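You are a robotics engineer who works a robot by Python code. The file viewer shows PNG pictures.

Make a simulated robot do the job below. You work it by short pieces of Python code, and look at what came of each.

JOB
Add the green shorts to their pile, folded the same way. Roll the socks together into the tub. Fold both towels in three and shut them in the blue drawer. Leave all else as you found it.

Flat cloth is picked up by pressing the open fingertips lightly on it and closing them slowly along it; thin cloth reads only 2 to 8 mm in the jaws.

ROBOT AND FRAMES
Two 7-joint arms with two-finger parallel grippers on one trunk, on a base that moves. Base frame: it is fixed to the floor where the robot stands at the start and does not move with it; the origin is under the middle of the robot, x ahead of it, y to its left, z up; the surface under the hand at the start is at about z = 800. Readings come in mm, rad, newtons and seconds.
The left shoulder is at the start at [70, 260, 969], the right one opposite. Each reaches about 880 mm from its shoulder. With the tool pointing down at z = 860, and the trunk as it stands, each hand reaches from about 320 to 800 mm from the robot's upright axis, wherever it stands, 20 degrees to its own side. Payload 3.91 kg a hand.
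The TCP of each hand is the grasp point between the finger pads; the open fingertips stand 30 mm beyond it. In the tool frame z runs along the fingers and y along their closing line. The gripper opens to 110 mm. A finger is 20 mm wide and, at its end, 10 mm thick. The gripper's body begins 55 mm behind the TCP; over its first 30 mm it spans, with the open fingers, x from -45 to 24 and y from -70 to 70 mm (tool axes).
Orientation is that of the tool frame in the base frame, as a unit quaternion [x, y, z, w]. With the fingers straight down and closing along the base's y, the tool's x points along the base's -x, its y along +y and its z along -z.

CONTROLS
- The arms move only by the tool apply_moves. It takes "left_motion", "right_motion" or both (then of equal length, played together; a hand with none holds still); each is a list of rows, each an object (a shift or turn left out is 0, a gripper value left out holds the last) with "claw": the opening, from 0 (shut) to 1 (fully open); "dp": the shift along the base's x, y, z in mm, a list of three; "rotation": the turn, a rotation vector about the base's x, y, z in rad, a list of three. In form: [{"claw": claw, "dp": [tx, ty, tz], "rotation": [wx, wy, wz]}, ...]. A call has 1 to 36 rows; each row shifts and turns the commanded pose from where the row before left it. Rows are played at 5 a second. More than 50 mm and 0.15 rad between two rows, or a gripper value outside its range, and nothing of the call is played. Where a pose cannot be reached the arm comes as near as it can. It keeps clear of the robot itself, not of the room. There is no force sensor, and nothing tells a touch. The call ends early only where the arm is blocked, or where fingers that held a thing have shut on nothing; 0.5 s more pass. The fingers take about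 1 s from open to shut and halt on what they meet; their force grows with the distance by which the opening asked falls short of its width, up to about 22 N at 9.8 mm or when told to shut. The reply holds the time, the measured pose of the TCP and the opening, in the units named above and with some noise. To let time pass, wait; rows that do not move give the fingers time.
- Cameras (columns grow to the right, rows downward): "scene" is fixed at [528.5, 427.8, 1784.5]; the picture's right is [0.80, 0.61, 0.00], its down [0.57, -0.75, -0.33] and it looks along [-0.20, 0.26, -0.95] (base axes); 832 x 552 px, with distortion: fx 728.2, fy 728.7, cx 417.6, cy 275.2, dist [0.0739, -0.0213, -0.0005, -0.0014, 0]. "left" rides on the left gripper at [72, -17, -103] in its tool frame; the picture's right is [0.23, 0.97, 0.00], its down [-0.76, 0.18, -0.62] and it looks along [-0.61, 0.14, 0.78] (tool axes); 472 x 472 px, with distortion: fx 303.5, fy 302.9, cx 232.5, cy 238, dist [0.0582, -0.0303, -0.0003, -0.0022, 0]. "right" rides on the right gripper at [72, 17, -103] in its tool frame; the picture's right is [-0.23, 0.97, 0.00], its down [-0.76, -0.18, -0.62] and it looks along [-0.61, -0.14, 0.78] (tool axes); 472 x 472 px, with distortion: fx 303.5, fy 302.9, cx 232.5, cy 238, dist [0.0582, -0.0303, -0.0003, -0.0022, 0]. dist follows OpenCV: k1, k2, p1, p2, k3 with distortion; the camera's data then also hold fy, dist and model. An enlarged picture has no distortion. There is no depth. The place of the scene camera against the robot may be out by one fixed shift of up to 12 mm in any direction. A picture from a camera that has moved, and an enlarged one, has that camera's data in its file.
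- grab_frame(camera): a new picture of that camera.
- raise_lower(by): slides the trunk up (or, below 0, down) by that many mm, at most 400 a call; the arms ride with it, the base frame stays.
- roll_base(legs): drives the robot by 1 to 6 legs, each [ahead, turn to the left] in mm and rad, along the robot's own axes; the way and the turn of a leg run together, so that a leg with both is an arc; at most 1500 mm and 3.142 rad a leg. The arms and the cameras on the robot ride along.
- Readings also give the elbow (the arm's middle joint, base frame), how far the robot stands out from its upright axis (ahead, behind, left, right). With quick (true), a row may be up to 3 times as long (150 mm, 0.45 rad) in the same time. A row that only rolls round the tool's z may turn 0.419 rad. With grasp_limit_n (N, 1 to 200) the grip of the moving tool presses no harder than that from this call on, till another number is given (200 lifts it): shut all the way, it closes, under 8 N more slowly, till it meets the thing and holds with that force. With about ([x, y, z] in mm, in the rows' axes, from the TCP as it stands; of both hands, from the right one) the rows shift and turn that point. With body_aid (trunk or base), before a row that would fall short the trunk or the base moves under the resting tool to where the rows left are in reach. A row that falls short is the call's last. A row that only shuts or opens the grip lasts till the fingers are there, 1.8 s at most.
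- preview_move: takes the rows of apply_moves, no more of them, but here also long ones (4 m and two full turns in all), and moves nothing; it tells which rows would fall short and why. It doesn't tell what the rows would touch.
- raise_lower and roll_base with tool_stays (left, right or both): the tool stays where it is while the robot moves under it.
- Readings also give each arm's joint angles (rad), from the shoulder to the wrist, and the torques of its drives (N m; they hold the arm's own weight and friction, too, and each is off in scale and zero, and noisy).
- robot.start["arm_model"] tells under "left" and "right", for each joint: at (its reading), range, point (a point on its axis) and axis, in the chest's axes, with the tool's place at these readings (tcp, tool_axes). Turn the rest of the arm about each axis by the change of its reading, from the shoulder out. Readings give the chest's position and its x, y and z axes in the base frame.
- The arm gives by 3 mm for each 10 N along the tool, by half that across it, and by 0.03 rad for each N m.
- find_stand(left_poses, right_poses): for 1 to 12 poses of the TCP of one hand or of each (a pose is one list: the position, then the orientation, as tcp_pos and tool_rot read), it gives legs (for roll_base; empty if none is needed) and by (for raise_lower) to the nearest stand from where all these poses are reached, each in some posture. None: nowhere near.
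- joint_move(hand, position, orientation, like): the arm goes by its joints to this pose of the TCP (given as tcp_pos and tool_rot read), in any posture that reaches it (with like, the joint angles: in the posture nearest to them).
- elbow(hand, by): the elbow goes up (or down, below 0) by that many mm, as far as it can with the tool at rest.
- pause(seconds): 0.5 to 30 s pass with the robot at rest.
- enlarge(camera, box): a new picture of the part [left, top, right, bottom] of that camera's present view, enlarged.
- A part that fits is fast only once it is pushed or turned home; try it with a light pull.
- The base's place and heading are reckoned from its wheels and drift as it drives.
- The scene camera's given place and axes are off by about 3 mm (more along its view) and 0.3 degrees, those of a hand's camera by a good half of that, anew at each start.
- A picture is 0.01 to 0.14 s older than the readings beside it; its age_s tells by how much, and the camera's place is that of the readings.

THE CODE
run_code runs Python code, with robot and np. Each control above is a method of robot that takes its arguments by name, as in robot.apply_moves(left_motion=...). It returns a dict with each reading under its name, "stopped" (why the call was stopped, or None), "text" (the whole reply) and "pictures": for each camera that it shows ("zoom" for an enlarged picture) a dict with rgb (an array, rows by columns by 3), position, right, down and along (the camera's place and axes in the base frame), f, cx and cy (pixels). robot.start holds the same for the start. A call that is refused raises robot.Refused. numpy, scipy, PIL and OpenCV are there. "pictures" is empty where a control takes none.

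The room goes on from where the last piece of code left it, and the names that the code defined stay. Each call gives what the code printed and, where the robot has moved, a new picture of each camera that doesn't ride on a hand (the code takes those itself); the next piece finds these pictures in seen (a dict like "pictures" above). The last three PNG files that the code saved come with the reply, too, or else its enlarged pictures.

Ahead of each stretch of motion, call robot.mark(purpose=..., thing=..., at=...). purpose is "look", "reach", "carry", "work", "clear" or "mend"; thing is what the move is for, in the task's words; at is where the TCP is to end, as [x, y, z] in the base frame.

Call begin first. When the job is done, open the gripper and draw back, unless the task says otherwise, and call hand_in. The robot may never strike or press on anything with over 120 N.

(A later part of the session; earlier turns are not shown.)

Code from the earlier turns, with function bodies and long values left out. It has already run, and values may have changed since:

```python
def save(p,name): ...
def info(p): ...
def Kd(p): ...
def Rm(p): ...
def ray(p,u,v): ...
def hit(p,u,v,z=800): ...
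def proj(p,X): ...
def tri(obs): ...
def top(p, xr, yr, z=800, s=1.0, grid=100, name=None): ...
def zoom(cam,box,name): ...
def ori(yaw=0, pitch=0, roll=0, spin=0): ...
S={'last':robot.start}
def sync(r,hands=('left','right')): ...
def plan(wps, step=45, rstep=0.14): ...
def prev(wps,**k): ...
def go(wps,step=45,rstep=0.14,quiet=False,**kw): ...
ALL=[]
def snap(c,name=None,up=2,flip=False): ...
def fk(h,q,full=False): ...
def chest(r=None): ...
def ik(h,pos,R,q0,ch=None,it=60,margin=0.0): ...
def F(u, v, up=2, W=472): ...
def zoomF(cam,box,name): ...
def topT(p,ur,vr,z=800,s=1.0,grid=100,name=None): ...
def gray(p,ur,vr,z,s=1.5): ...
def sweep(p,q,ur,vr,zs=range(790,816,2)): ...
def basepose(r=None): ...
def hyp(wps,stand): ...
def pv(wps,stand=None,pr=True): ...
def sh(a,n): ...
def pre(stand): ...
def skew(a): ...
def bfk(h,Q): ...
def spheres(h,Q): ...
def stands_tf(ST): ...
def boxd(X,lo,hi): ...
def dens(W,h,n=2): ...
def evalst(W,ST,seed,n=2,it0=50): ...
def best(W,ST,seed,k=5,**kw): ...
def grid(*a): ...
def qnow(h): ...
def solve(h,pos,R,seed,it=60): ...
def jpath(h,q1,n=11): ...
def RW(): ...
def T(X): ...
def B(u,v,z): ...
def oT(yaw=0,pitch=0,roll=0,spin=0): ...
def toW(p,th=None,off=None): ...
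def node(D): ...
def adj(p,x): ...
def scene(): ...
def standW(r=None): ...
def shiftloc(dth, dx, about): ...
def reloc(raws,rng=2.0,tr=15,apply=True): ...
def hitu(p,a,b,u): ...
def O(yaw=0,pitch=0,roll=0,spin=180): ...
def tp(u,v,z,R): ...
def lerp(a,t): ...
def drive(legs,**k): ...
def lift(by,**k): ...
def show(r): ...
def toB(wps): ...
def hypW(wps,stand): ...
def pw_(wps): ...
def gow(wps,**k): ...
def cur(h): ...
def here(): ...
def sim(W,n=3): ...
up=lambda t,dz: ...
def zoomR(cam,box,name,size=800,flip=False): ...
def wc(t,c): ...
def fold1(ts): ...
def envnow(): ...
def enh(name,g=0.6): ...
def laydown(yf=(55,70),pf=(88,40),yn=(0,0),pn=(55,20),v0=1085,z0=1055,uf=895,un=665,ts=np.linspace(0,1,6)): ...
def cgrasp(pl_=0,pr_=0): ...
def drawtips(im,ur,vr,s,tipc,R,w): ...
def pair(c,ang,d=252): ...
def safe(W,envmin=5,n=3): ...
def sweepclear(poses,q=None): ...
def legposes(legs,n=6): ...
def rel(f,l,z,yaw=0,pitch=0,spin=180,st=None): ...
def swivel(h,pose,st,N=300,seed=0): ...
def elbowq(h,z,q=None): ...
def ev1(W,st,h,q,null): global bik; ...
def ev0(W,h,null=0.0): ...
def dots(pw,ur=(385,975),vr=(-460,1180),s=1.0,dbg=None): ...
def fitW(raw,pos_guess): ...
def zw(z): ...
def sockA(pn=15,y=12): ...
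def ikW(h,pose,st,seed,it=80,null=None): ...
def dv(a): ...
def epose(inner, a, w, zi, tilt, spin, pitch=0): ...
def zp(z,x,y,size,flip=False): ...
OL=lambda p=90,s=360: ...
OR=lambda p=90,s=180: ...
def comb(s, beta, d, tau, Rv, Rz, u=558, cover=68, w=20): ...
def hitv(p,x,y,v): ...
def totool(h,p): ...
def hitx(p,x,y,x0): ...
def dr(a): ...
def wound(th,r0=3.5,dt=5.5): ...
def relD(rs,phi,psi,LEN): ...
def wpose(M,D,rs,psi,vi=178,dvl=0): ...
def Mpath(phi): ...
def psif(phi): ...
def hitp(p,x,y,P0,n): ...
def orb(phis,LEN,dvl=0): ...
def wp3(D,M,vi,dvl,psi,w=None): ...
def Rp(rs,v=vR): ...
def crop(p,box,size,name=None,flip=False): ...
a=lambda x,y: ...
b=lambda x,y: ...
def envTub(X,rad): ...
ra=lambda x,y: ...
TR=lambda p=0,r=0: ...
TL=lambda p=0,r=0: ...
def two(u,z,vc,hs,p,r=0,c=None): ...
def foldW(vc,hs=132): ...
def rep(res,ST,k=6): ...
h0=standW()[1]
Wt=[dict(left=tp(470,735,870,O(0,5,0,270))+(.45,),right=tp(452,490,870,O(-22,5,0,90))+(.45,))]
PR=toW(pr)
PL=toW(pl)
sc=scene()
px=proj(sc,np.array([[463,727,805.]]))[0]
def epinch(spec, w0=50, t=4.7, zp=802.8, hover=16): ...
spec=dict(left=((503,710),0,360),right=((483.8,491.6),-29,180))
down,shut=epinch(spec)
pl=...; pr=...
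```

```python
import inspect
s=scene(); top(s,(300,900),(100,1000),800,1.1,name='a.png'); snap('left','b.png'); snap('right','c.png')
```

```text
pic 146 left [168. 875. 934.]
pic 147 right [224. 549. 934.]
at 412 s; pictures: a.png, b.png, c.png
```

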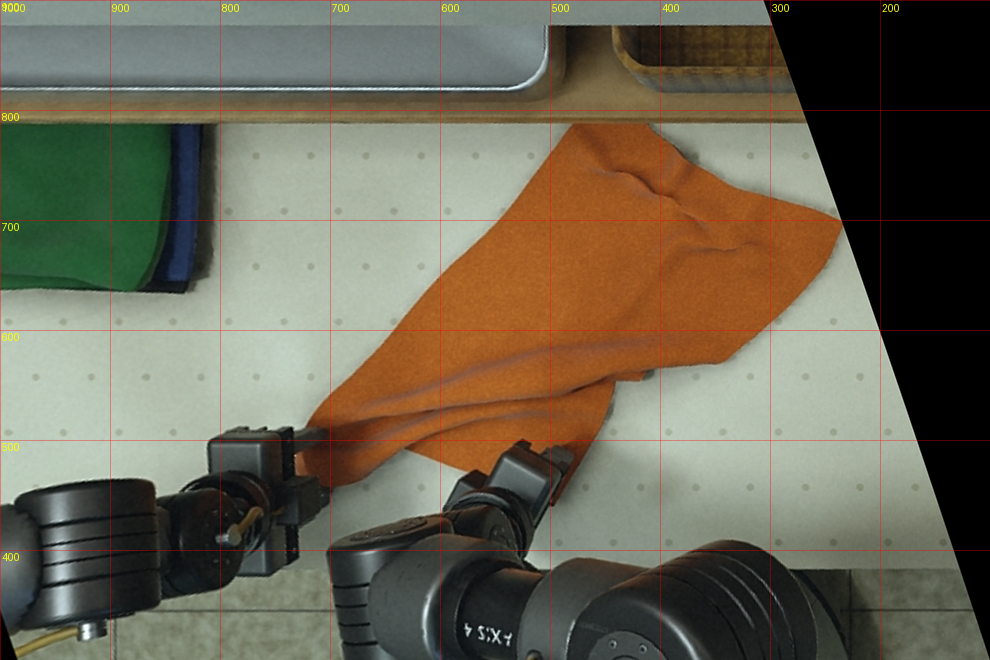

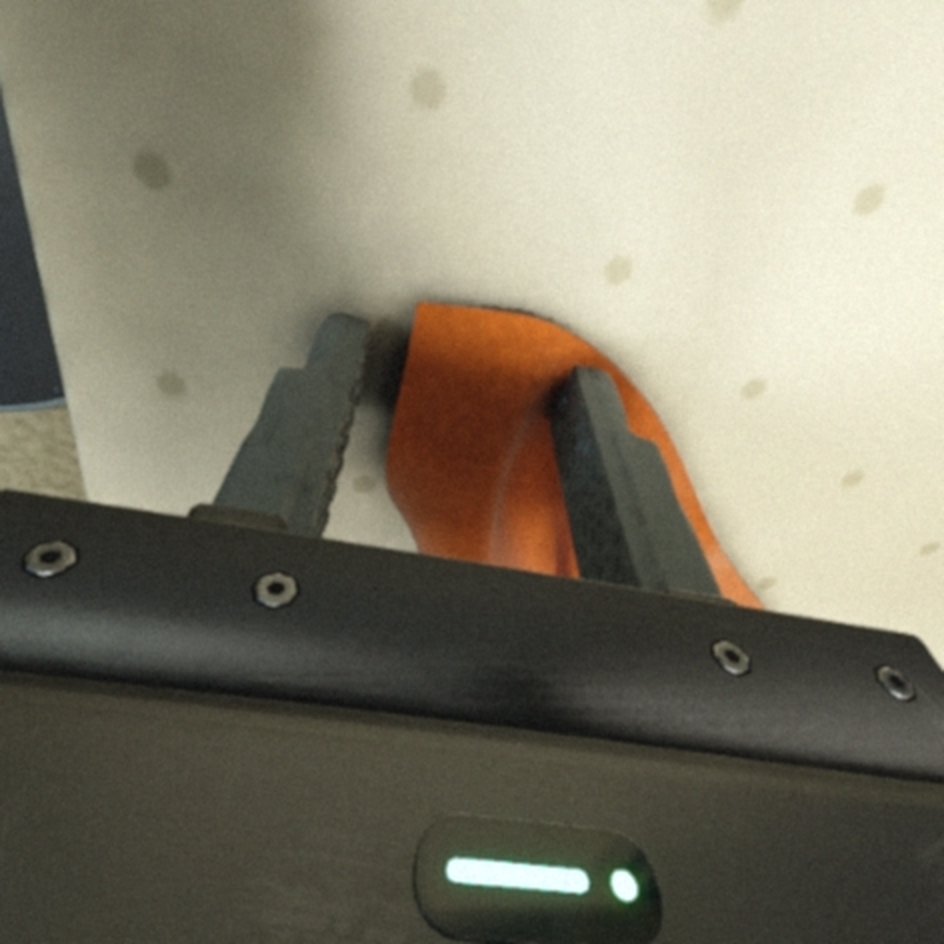

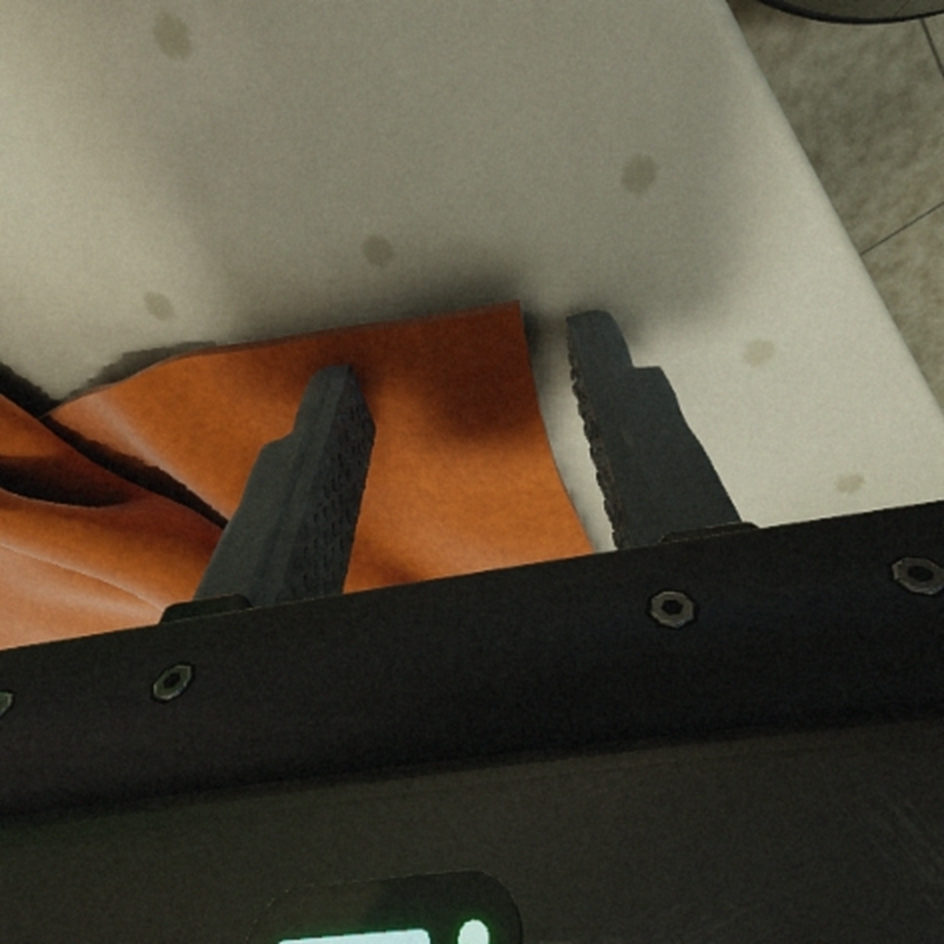

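```python
robot.mark(purpose='reach',thing='orange towel',at=B(*shut[-1]['left'][0]).tolist())
r=gow(shut,grasp_limit_n=200)
print(r['text'])
snap('left','b.png'); snap('right','c.png')
```

```text
t 414.8 stopped: None chest z 1239.2
  left tip [498.5 710.1 804. ] z [ 0.16  0.   -0.99] y [ 0.99 -0.    0.16] w 4.8 elb [ 431.  906. 1224.] q [ 1.58  0.51 -2.16  1.92 -0.98 -0.34  1.36]
  right tip [480.3 494.  804.1] z [ 0.14 -0.08 -0.99] y [-0.86  0.48 -0.16] w 6.7 elb [ 450.  318. 1219.] q [ 1.56 -0.18 -2.12  1.55 -1.13 -0.12  2.24]
time_s: 414.8
left_tcp_pos: [231.7, 820.1, 833.6]
left_tool_rot: [0.587, 0.805, 0.064, 0.046]
left_grip_width: 4.8
left_joint angles: [1.578, 0.506, -2.162, 1.922, -0.977, -0.34, 1.356]
left_joint torques: [20.37, 2.48, 4.87, 1.16, 0.01, 0.01, -0.22]
left_elbow: [111.0, 987.0, 1224.0]
right_tcp_pos: [280.9, 611.5, 833.7]
right_tool_rot: [-0.634, 0.769, -0.063, 0.048]
right_grip_width: 6.7
right_joint angles: [1.559, -0.18, -2.117, 1.55, -1.127, -0.122, 2.238]
right_joint torques: [18.19, 0.54, 4.58, -1.16, -0.46, -0.35, -0.04]
right_elbow: [311.0, 434.0, 1219.0]
left joints allow a turn about the tool's z of: [4.363, -1.745]
right joints allow a turn about the tool's z of: [0.873, -5.411]
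trunk travel left (down, up): [-750.0, 190.0]
robot x, y, heading: [-156.2, 463.9, 0.306]
stands out: [520.0, 280.0, 500.0, 330.0]
chest position: [-156.9, 461.3, 1239.2]
chest axes: [[0.9536, 0.3011, 0.0004], [-0.3011, 0.9536, -0.0002], [-0.0004, 0.0, 1.0]]
pic 148 left [179. 879. 933.]
pic 149 right [235. 547. 933.]
at 415 s; pictures: scene, b.png, c.png
```

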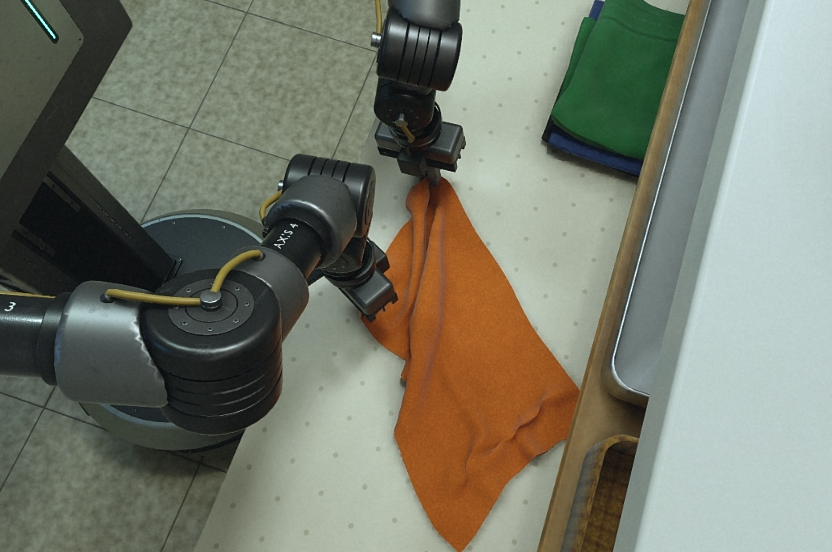

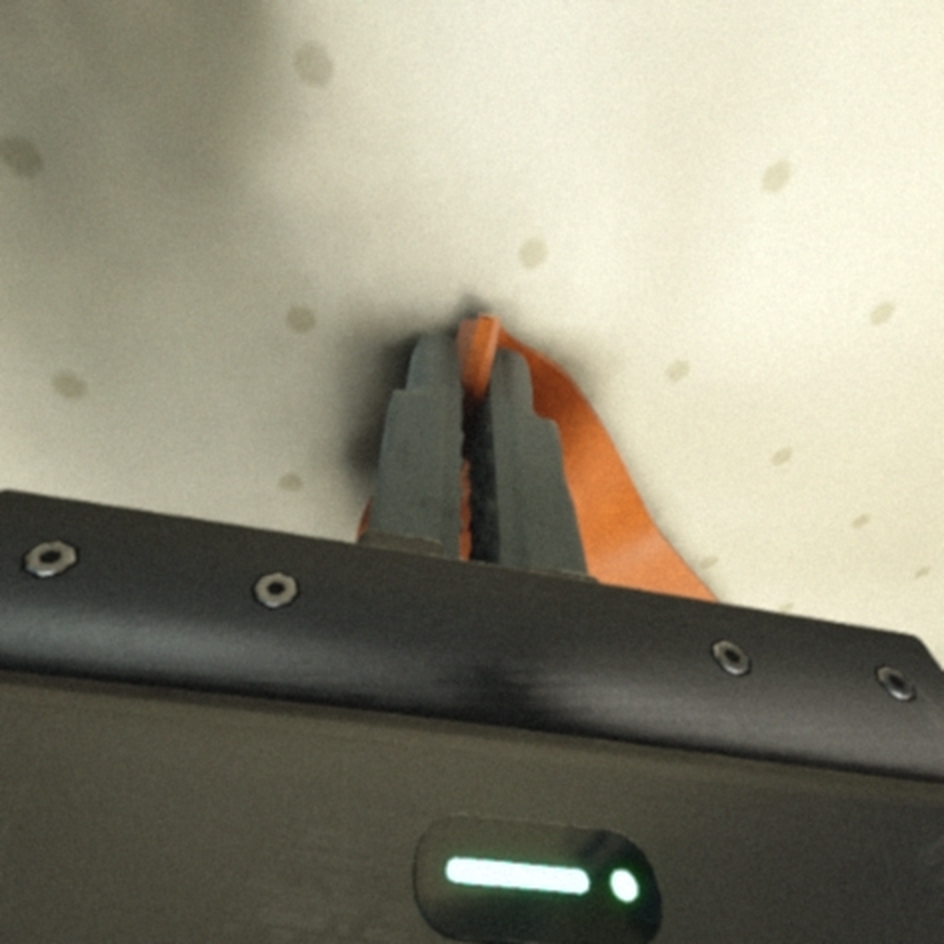

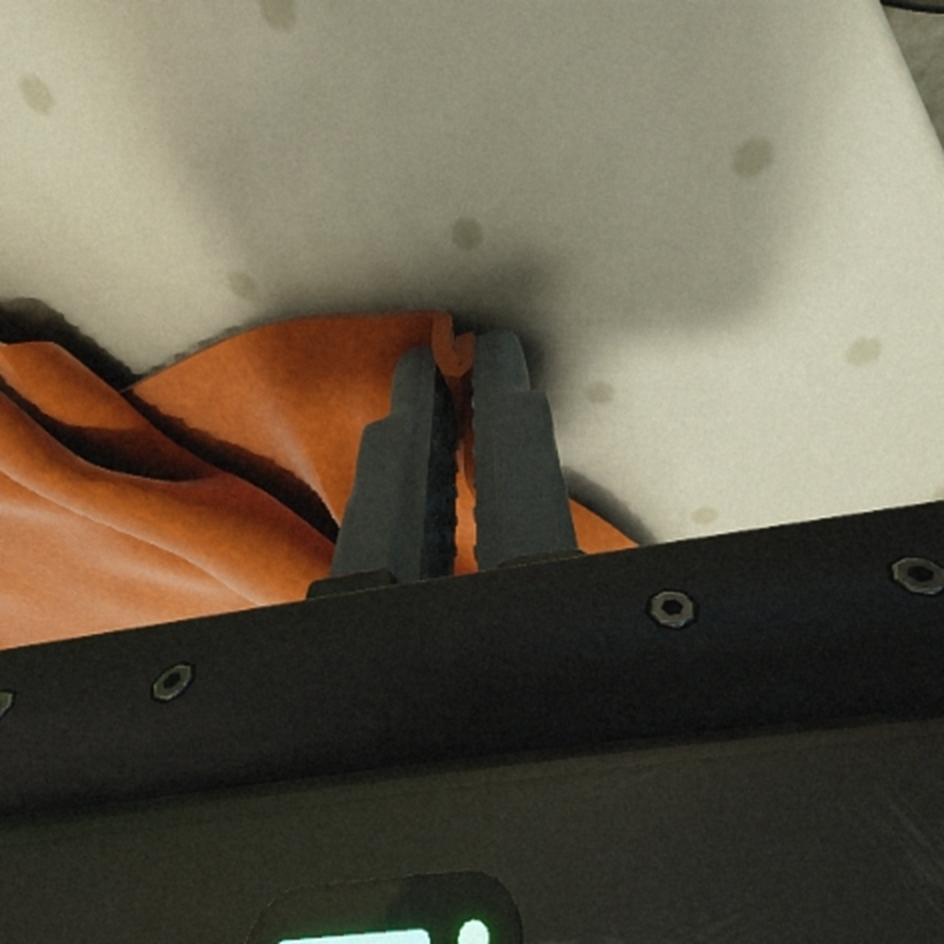

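```python
vc=492
W=[dict(left=tp(510,690,890,TL(5,0)),right=tp(500,455,890,O(-14,5,0,90))),two(560,1100,vc+10,126,15),two(620,1200,vc,128,33)]
if safe(W):
    robot.mark(purpose='work',thing='orange towel',at=B(*W[-1]['left'][0]).tolist())
    gow(W,step=40)
    snap('left','b.png'); snap('right','c.png')
```

```text
arms [84.0, 114.0, 136.0, 139.0]
left err [0.0, 0.0, 0.0, 0.0] env [85.0, 176.0, 115.0, 90.0] min [85.] q end [ 2.39  0.27 -2.08  1.83 -1.1   0.12  1.53]
right err [0.0, 0.0, 0.0, 0.0] env [85.0, 176.0, 115.0, 90.0] min [85.] q end [ 2.39  0.25 -2.07  1.81 -1.08  0.13  1.53]
None every row is in reach
t 417.7 stopped: None chest z 1239.7
  left tip [ 617.9  616.1 1201. ] z [ 0.55 -0.01 -0.84] y [ 0.84 -0.    0.55] w 4.6 elb [ 364.  833. 1484.] q [ 2.32  0.31 -1.96  1.82 -1.2   0.08  1.5 ]
  right tip [ 619.4  366.4 1201.3] z [ 0.54  0.01 -0.84] y [-0.84  0.   -0.54] w 4.4 elb [ 363.  151. 1483.] q [ 2.31  0.27 -1.95  1.78 -1.2   0.1   1.49]
pic 150 left [ 275.  813. 1303.]
pic 151 right [ 399.  436. 1303.]
at 420 s; pictures: scene, b.png, c.png
```

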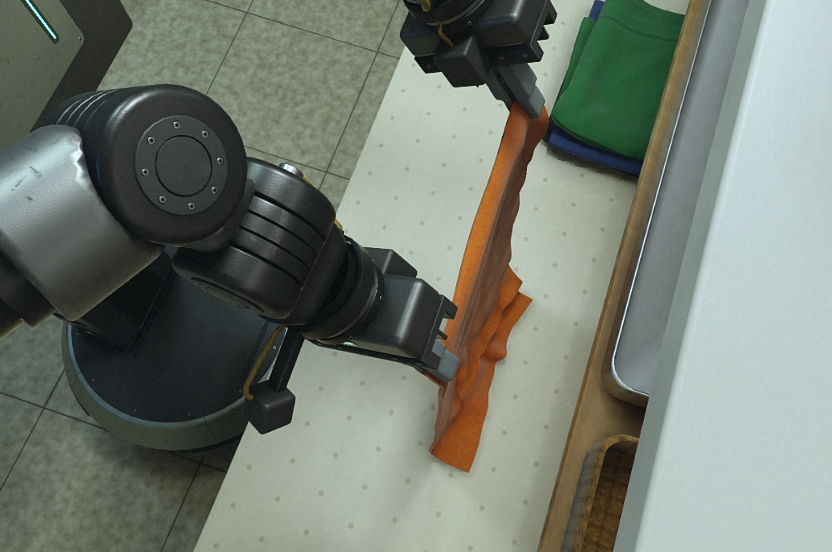

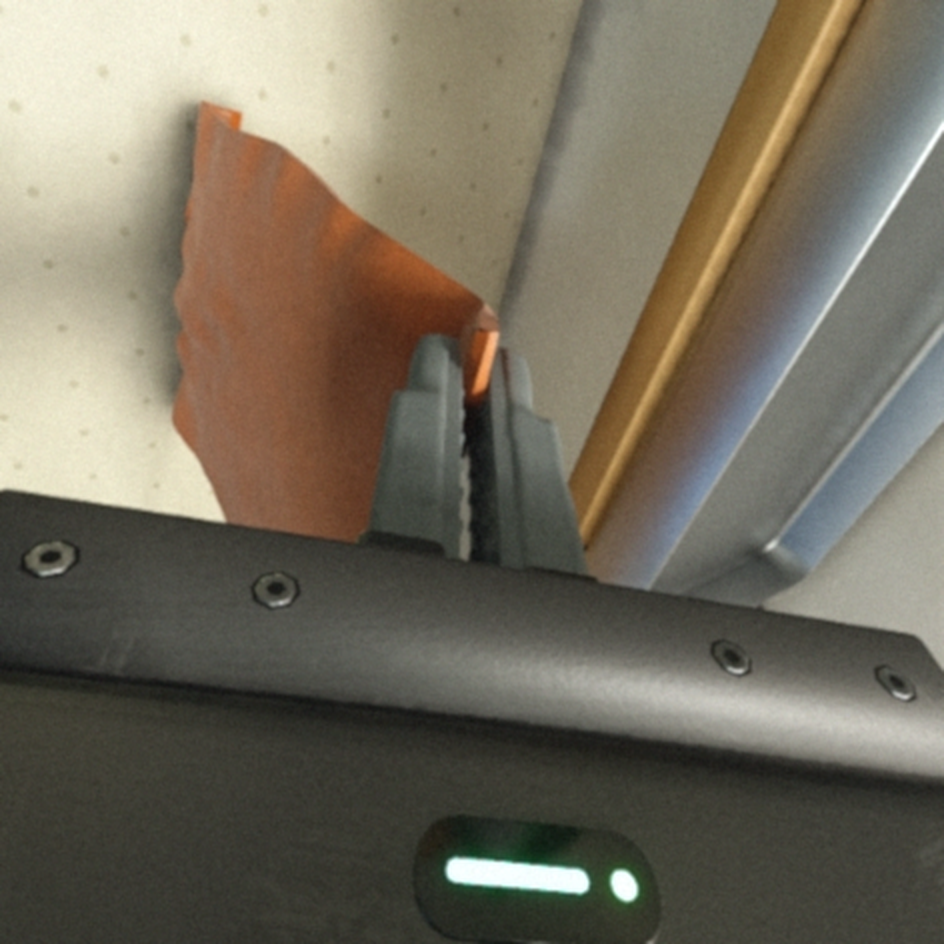

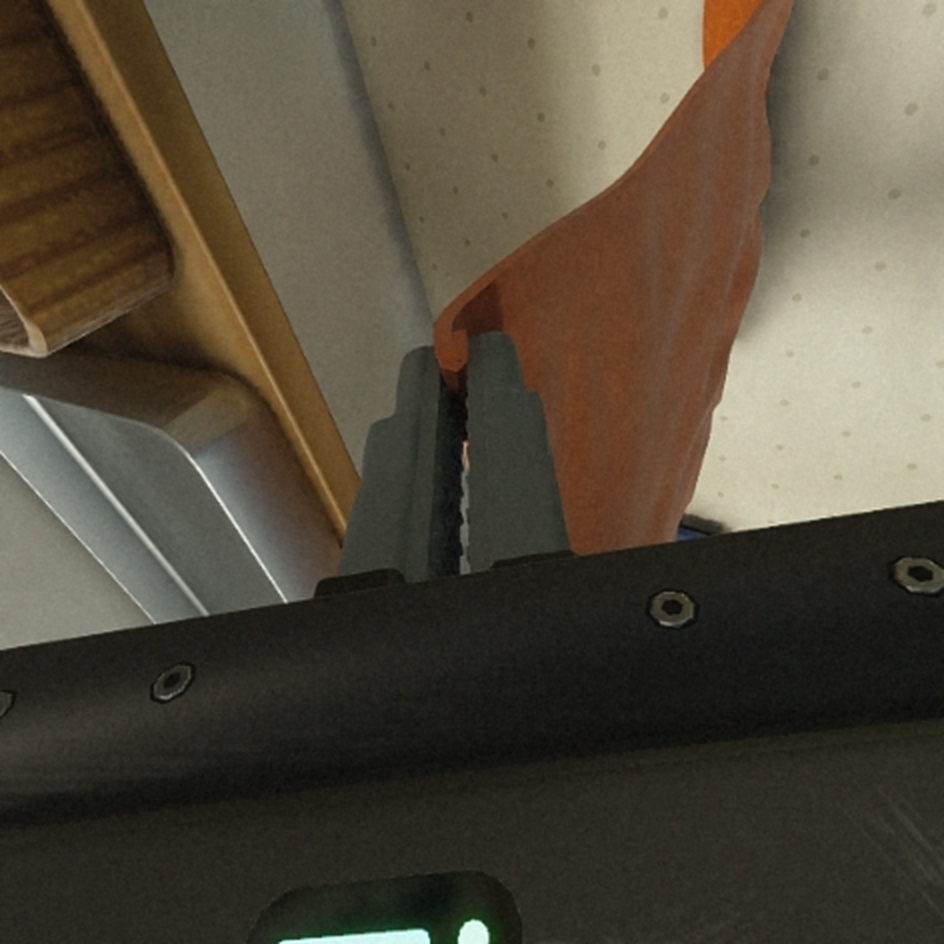

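```python
s=scene(); top(s,(400,800),(200,800),800,1.6,grid=50,name='a.png')
z=zoomR('scene',[380,80,600,500],'b.png',900)
print(S['last']['text'])
```

```text
time_s: 417.7
left_tcp_pos: [363.0, 764.1, 1226.1]
left_tool_rot: [0.566, 0.773, 0.229, 0.17]
left_grip_width: 4.6
left_joint angles: [2.323, 0.307, -1.957, 1.822, -1.204, 0.08, 1.499]
left_joint torques: [21.01, 6.1, 2.21, -4.02, -2.47, -0.7, -0.25]
left_elbow: [70.0, 897.0, 1484.0]
right_tcp_pos: [441.9, 526.6, 1226.5]
right_tool_rot: [0.777, -0.563, 0.161, -0.231]
right_grip_width: 4.4
right_joint angles: [2.313, 0.274, -1.948, 1.782, -1.199, 0.096, 1.489]
right_joint torques: [18.07, 3.44, 2.69, -4.76, -2.77, -0.64, -0.13]
right_elbow: [280.0, 248.0, 1483.0]
left joints allow a turn about the tool's z of: [4.538, -1.571]
right joints allow a turn about the tool's z of: [1.571, -4.712]
trunk travel left (down, up): [-750.0, 190.0]
robot x, y, heading: [-156.2, 463.8, 0.306]
stands out: [620.0, 280.0, 420.0, 400.0]
chest position: [-156.5, 460.6, 1239.7]
chest axes: [[0.9536, 0.3011, 0.0002], [-0.3011, 0.9536, 0.0005], [-0.0001, -0.0006, 1.0]]
at 420 s; pictures: a.png, b.png
```

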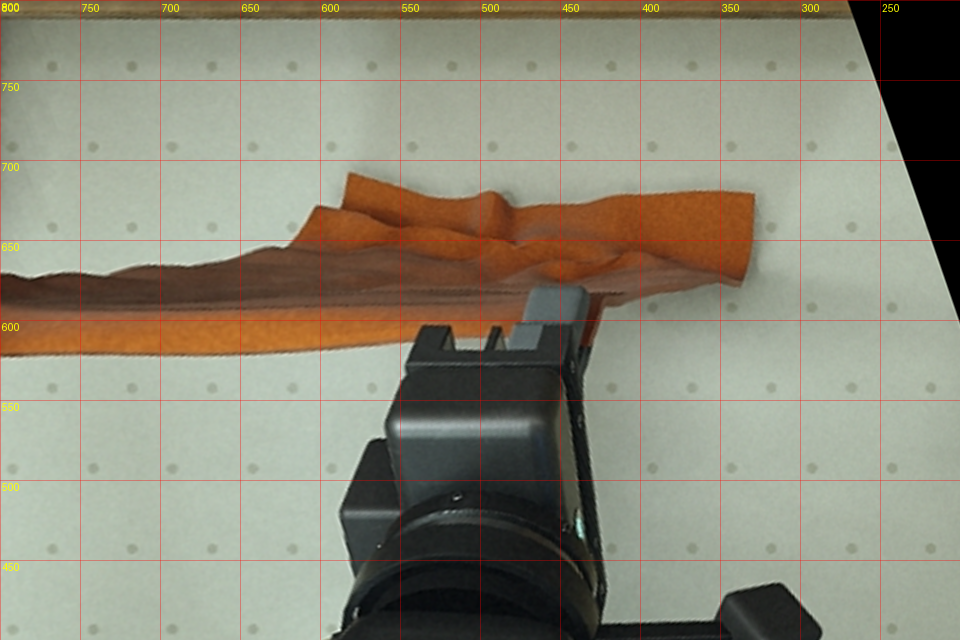

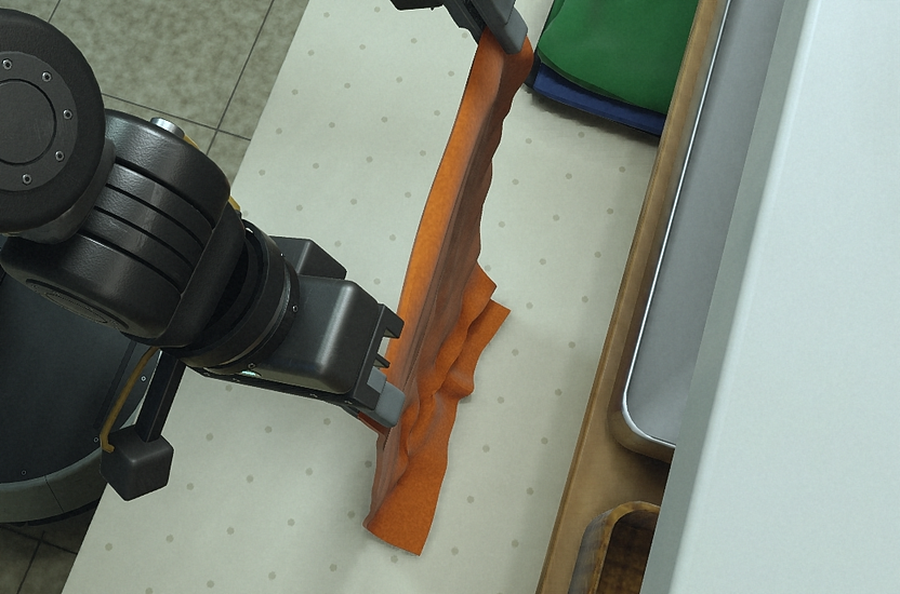

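```python
hs=123
W=[two(665,1285,vc,hs,48)]
if safe(W):
    robot.mark(purpose='work',thing='orange towel',at=B(*W[-1]['left'][0]).tolist())
    gow(W,step=30)
    snap('left','b.png'); snap('right','c.png'); z=zoomR('scene',[380,0,640,500],'a.png',900)
```

```text
arms [139.0, 130.0]
left err [0.0, 0.0] env [90.0, 55.0] min [55.] q end [ 2.45  0.26 -2.05  1.74 -1.11 -0.03  1.46]
right err [0.0, 0.0] env [90.0, 55.0] min [55.] q end [ 2.45  0.24 -2.04  1.72 -1.1  -0.03  1.46]
None every row is in reach
t 420.8 stopped: None chest z 1239.5
  left tip [ 664.1  614.7 1286.1] z [ 0.74 -0.   -0.67] y [0.67 0.   0.74] w 4.6 elb [ 346.  826. 1505.] q [ 2.4   0.29 -1.94  1.72 -1.2  -0.07  1.43]
  right tip [ 665.6  369.5 1285.6] z [ 0.74  0.   -0.67] y [-0.67 -0.   -0.74] w 4.4 elb [ 343.  160. 1507.] q [ 2.4   0.25 -1.96  1.7  -1.18 -0.06  1.43]
pic 152 left [ 296.  816. 1363.]
pic 153 right [ 418.  446. 1362.]
at 423 s; pictures: scene, b.png, c.png, a.png
```

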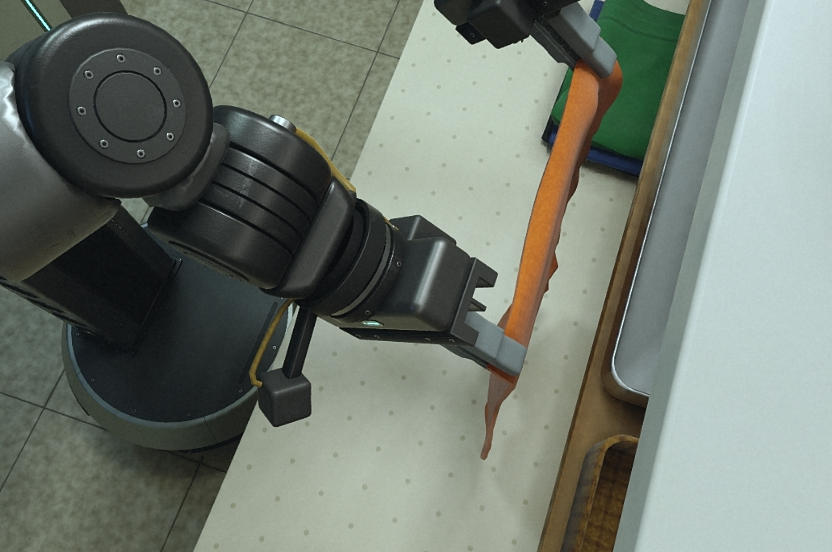

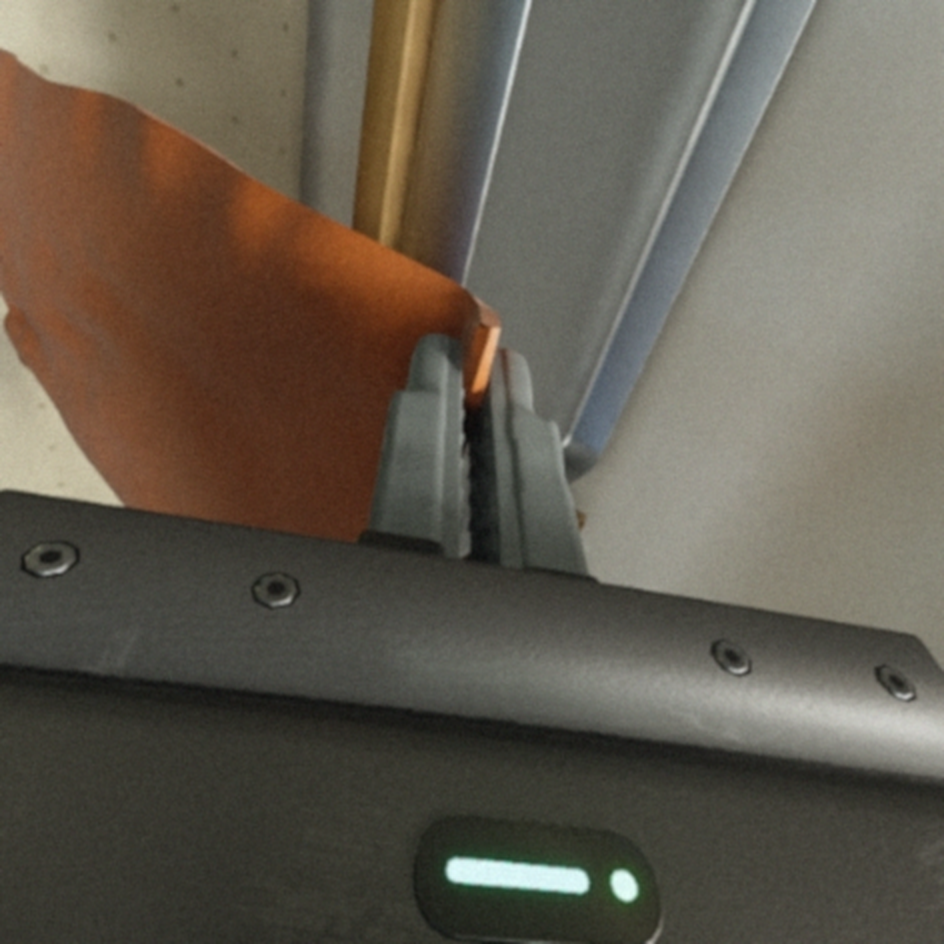

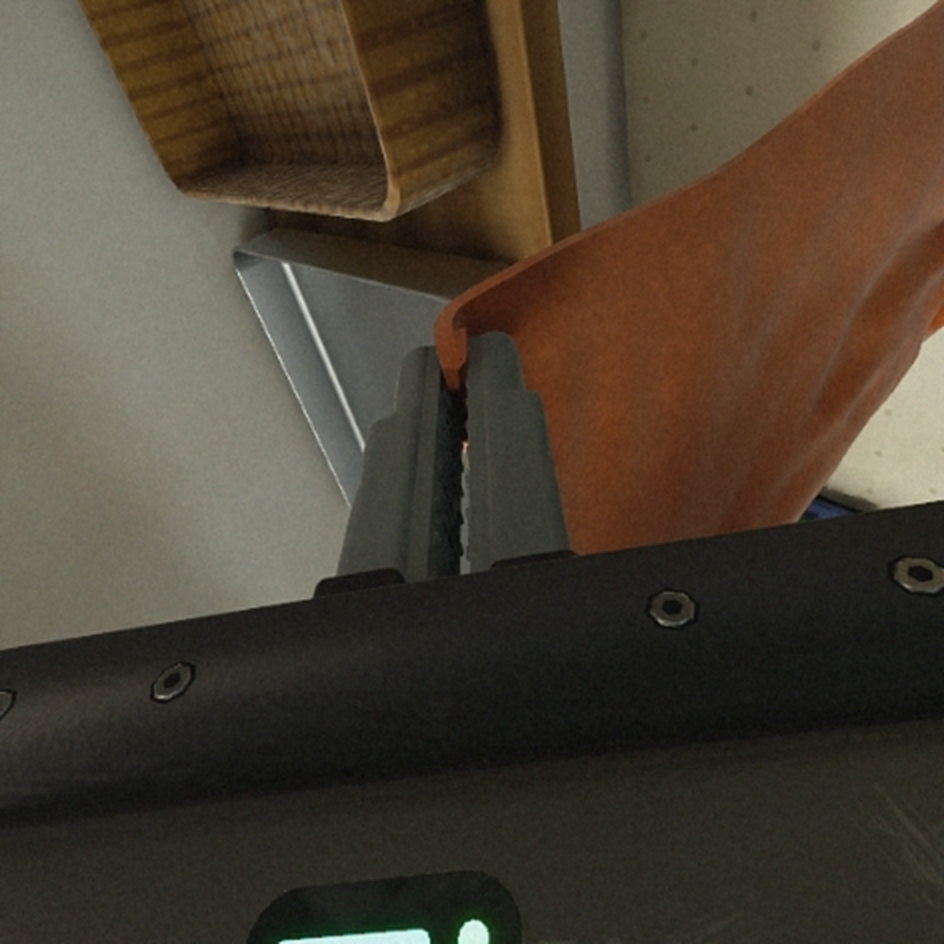

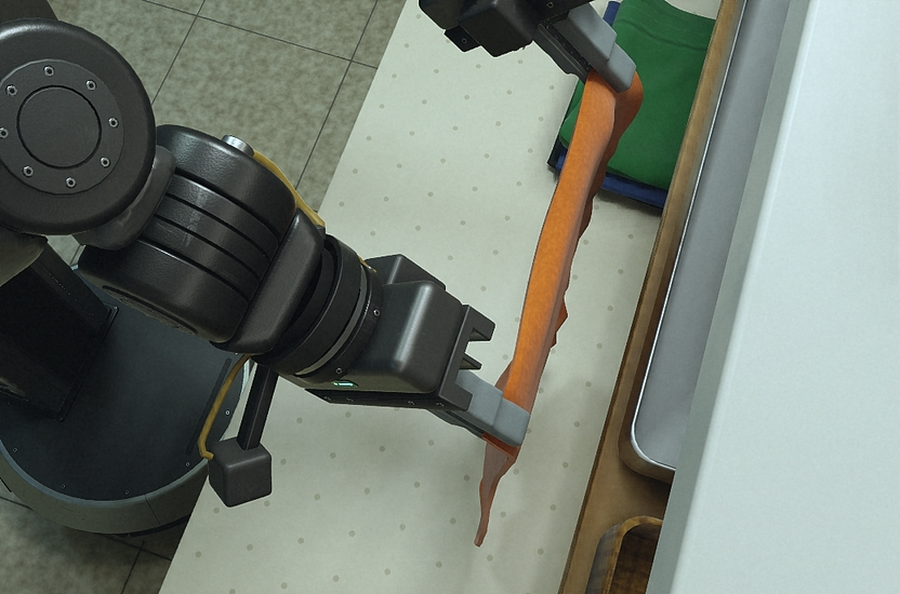

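```python
s=scene(); L=toW(ALL[152]); R_=toW(ALL[153])
for z in (810,830,850,870):
    print(z,hit(s,485,459,z).round(),hit(s,557,267,z).round(),'| L',hit(L,2,26,z).round(),hit(L,4,160,z).round())
L1=toW(ALL[150])
print(hit(L1,101,51,804).round(),hit(L1,120,55,804).round(),hit(L1,87,210,804).round())
```

```text
810 [694. 351. 810.] [712. 636. 810.] | L [734. 579. 810.] [699. 389. 810.]
830 [693. 348. 830.] [711. 628. 830.] | L [728. 582. 830.] [694. 400. 830.]
850 [692. 346. 850.] [709. 620. 850.] | L [721. 586. 850.] [689. 411. 850.]
870 [691. 344. 870.] [708. 612. 870.] | L [715. 590. 870.] [684. 422. 870.]
[667. 583. 804.] [693. 582. 804.] [631. 323. 804.]
at 423 s; pictures: none, as the robot has not moved
```

```python
W=[two(655,1256,vc,hs,45),two(597,1205,vc,hs,37),two(503,1105,vc,hs,22),two(410,1005,vc,hs,8)]
if safe(W):
    robot.mark(purpose='work',thing='orange towel',at=B(*W[-1]['left'][0]).tolist())
    gow(W,step=28)
    snap('left','b.png'); snap('right','c.png'); s=scene(); top(s,(320,800),(200,800),804,1.6,grid=50,name='a.png')
```

```text
arms [130.0, 130.0, 130.0, 130.0, 130.0]
left err [0.0, 0.0, 0.0, 0.0, 0.0] env [55.0, 65.0, 121.0, 186.0, 240.0] min [55.] q end [ 2.15  0.22 -2.07  2.38 -1.    0.03  2.06]
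right err [0.0, 0.0, 0.0, 0.0, 0.0] env [55.0, 65.0, 121.0, 186.0, 243.0] min [55.] q end [ 2.14  0.2  -2.06  2.36 -1.    0.04  2.05]
None every row is in reach
t 426.8 stopped: None chest z 1240.2
  left tip [ 409.9  615.1 1005.3] z [ 0.14 -0.   -0.99] y [0.99 0.   0.14] w 4.6 elb [ 421.  818. 1406.] q [ 2.06  0.27 -1.96  2.39 -1.13  0.03  2.07]
  right tip [ 411.7  369.6 1005.9] z [ 0.14  0.   -0.99] y [-0.99 -0.   -0.14] w 4.4 elb [ 418.  166. 1407.] q [ 2.06  0.23 -1.95  2.35 -1.13  0.04  2.05]
pic 154 left [ 125.  762. 1135.]
pic 155 right [ 246.  391. 1135.]
at 428 s; pictures: scene, b.png, c.png, a.png
```

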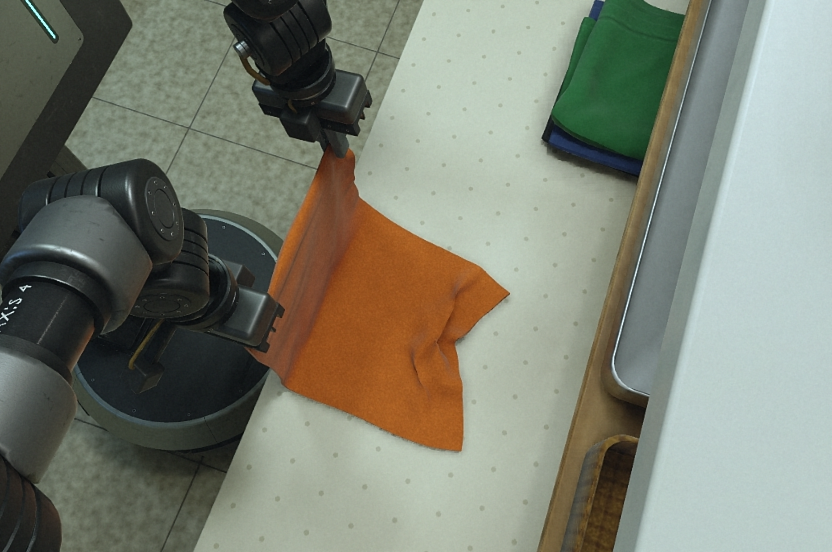

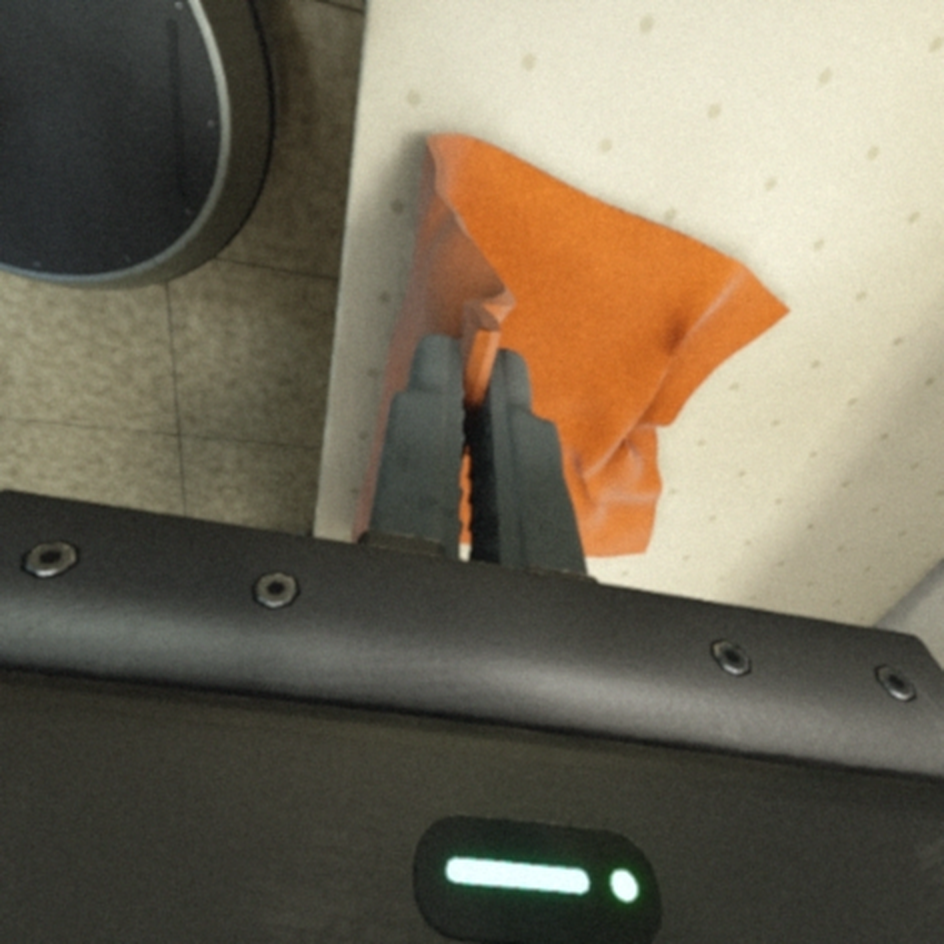

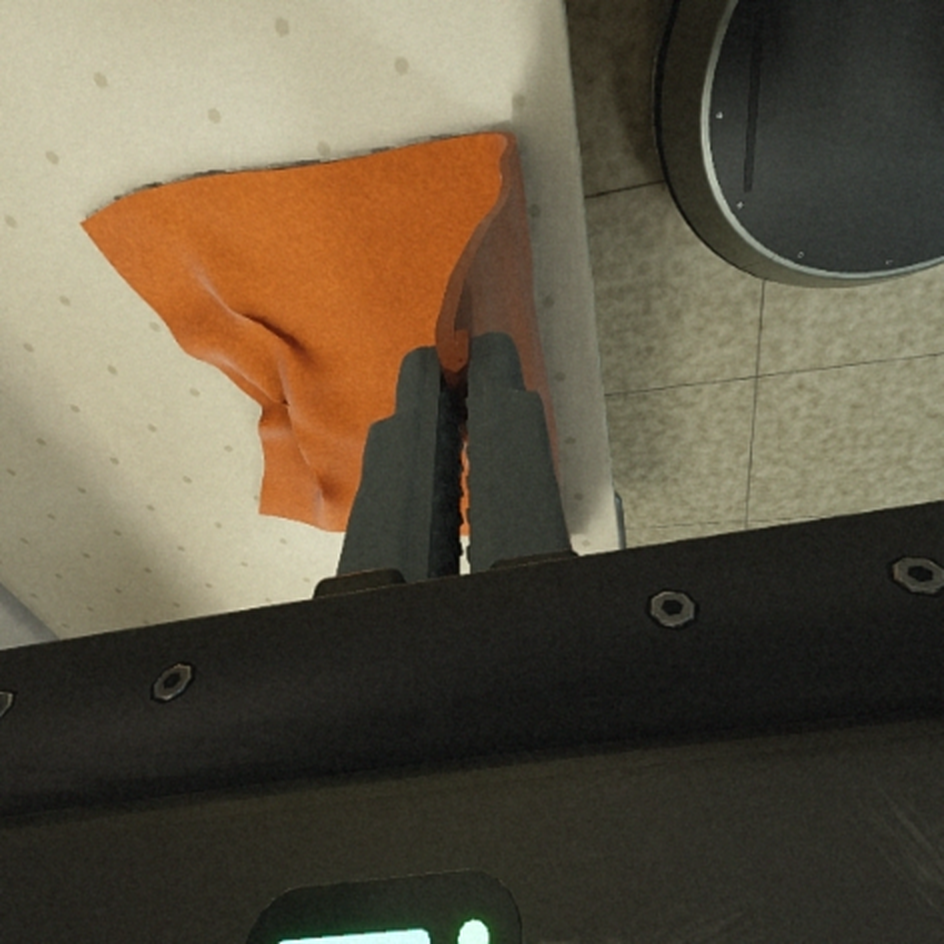

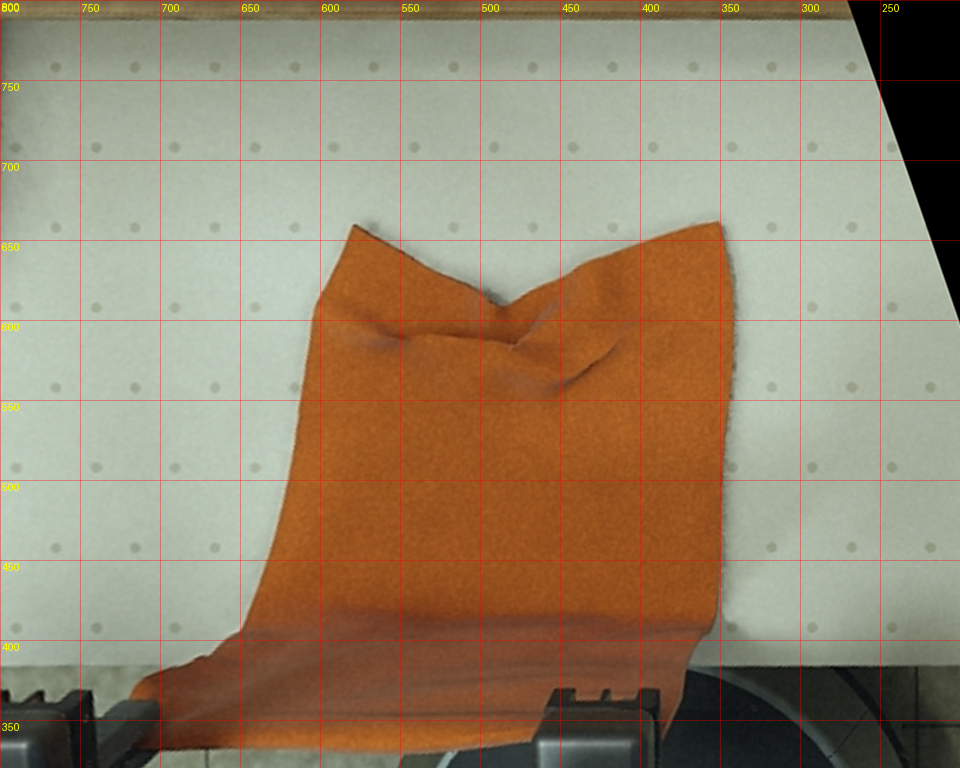

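```python
z=zoomR('scene',[395,255,520,420],'a.png',900)
z=zoomR('right',[60,110,190,280],'b.png',900)
z=zoomR('left',[270,120,400,290],'c.png',900)
```

```text
at 428 s; pictures: a.png, b.png, c.png
```

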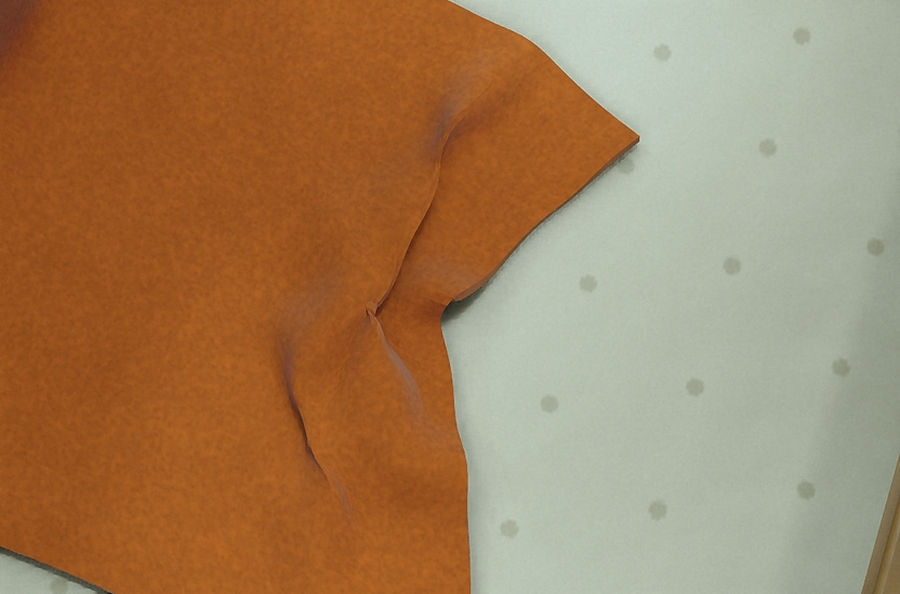

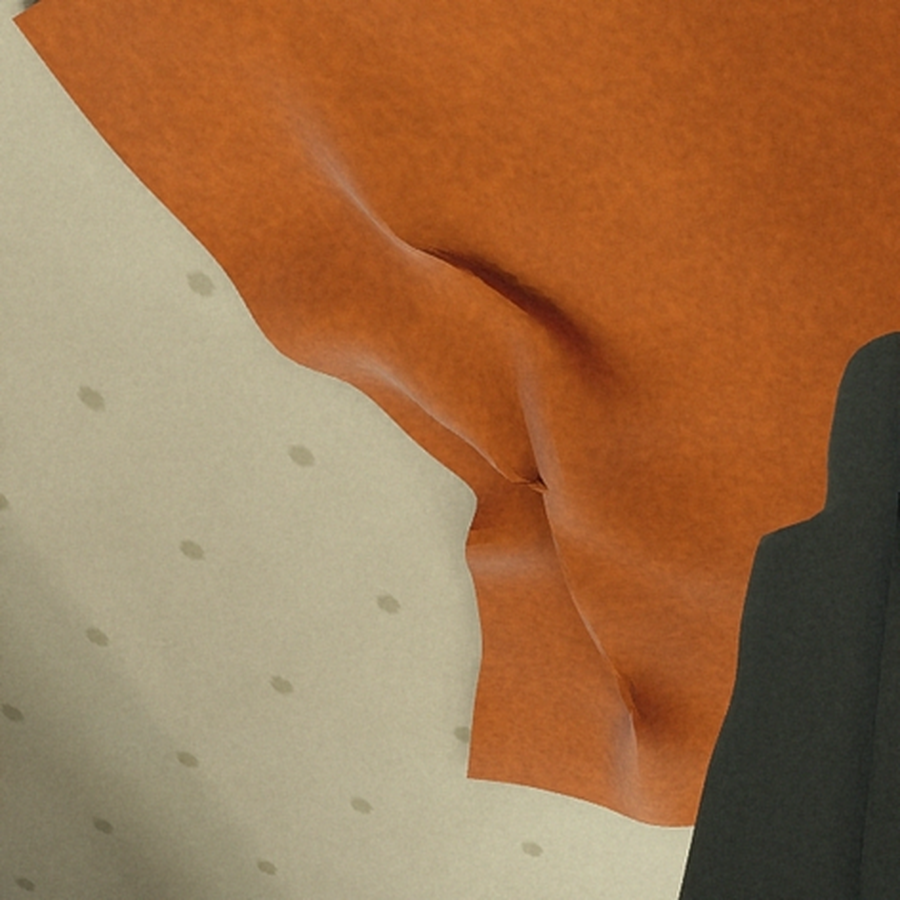

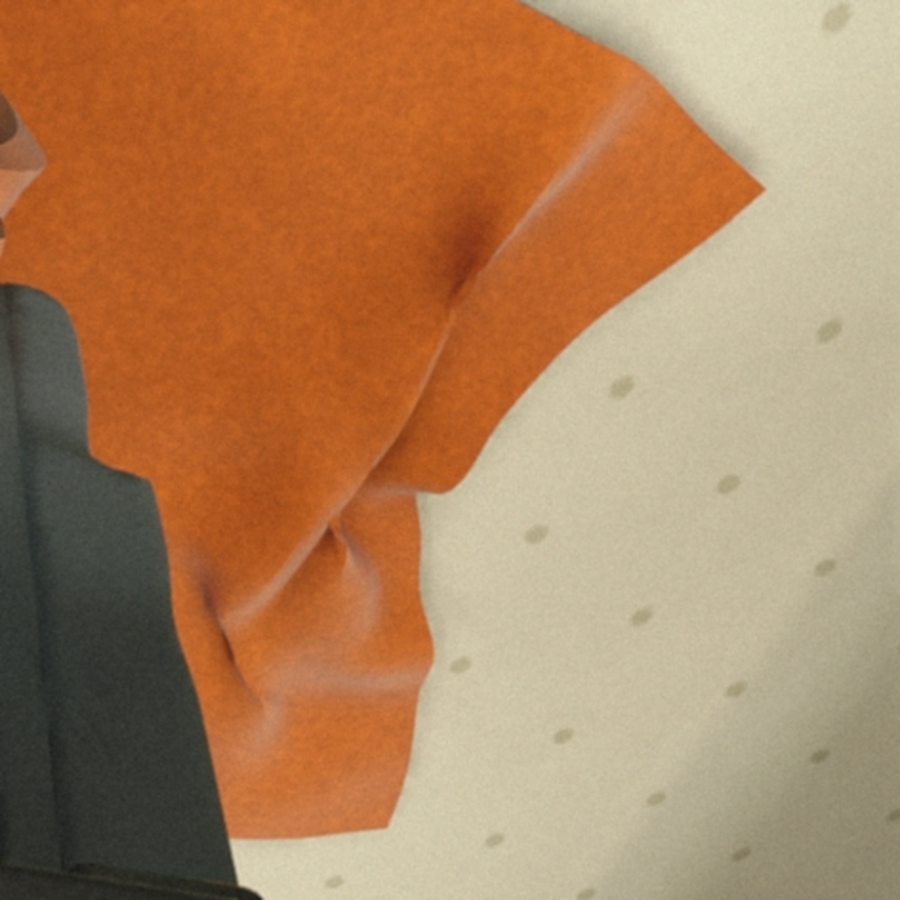

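```python
W=[two(395,958,vc,hs,-2),two(412,912,vc,hs,-13),two(434,862,vc,hs,-23),two(449,824,vc,hs,-30),dict(two(451,808.3,vc,hs,-30),n=2),dict(two(477,808.3,vc,hs,-30),n=4)]
if safe(W):
    robot.mark(purpose='work',thing='orange towel',at=B(*W[-1]['left'][0]).tolist())
    gow(W,step=28)
    snap('left','b.png'); snap('right','c.png'); s=scene(); top(s,(320,800),(200,800),804,1.6,grid=50,name='a.png')
```

```text
arms [130.0, 130.0, 130.0, 123.0, 103.0, 101.0, 89.0]
left err [0.0, 0.0, 0.0, 0.0, 0.0, 0.0, 0.0] env [228.0, 214.0, 191.0, 129.0, 81.0, 65.0, 65.0] min [65.] q end [ 1.54  0.07 -2.25  1.22 -1.12  0.67  1.14]
right err [0.0, 0.0, 0.0, 0.0, 0.0, 0.0, 0.0] env [232.0, 217.0, 191.0, 129.0, 81.0, 65.0, 65.0] min [65.] q end [ 1.53  0.04 -2.26  1.19 -1.13  0.69  1.13]
None every row is in reach
t 431.2 stopped: None chest z 1239.7
  left tip [474.3 614.7 810.3] z [-0.5   0.   -0.86] y [ 0.86  0.   -0.5 ] w 4.8 elb [ 464.  748. 1210.] q [ 1.54  0.07 -2.26  1.23 -1.11  0.69  1.15]
  right tip [476.5 369.6 809.8] z [-0.5   0.   -0.87] y [-0.87 -0.    0.5 ] w 4.2 elb [ 460.  239. 1209.] q [ 1.54  0.02 -2.28  1.18 -1.11  0.71  1.14]
pic 156 left [271. 808. 934.]
pic 157 right [392. 438. 933.]
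at 431 s; pictures: scene, b.png, c.png, a.png
```

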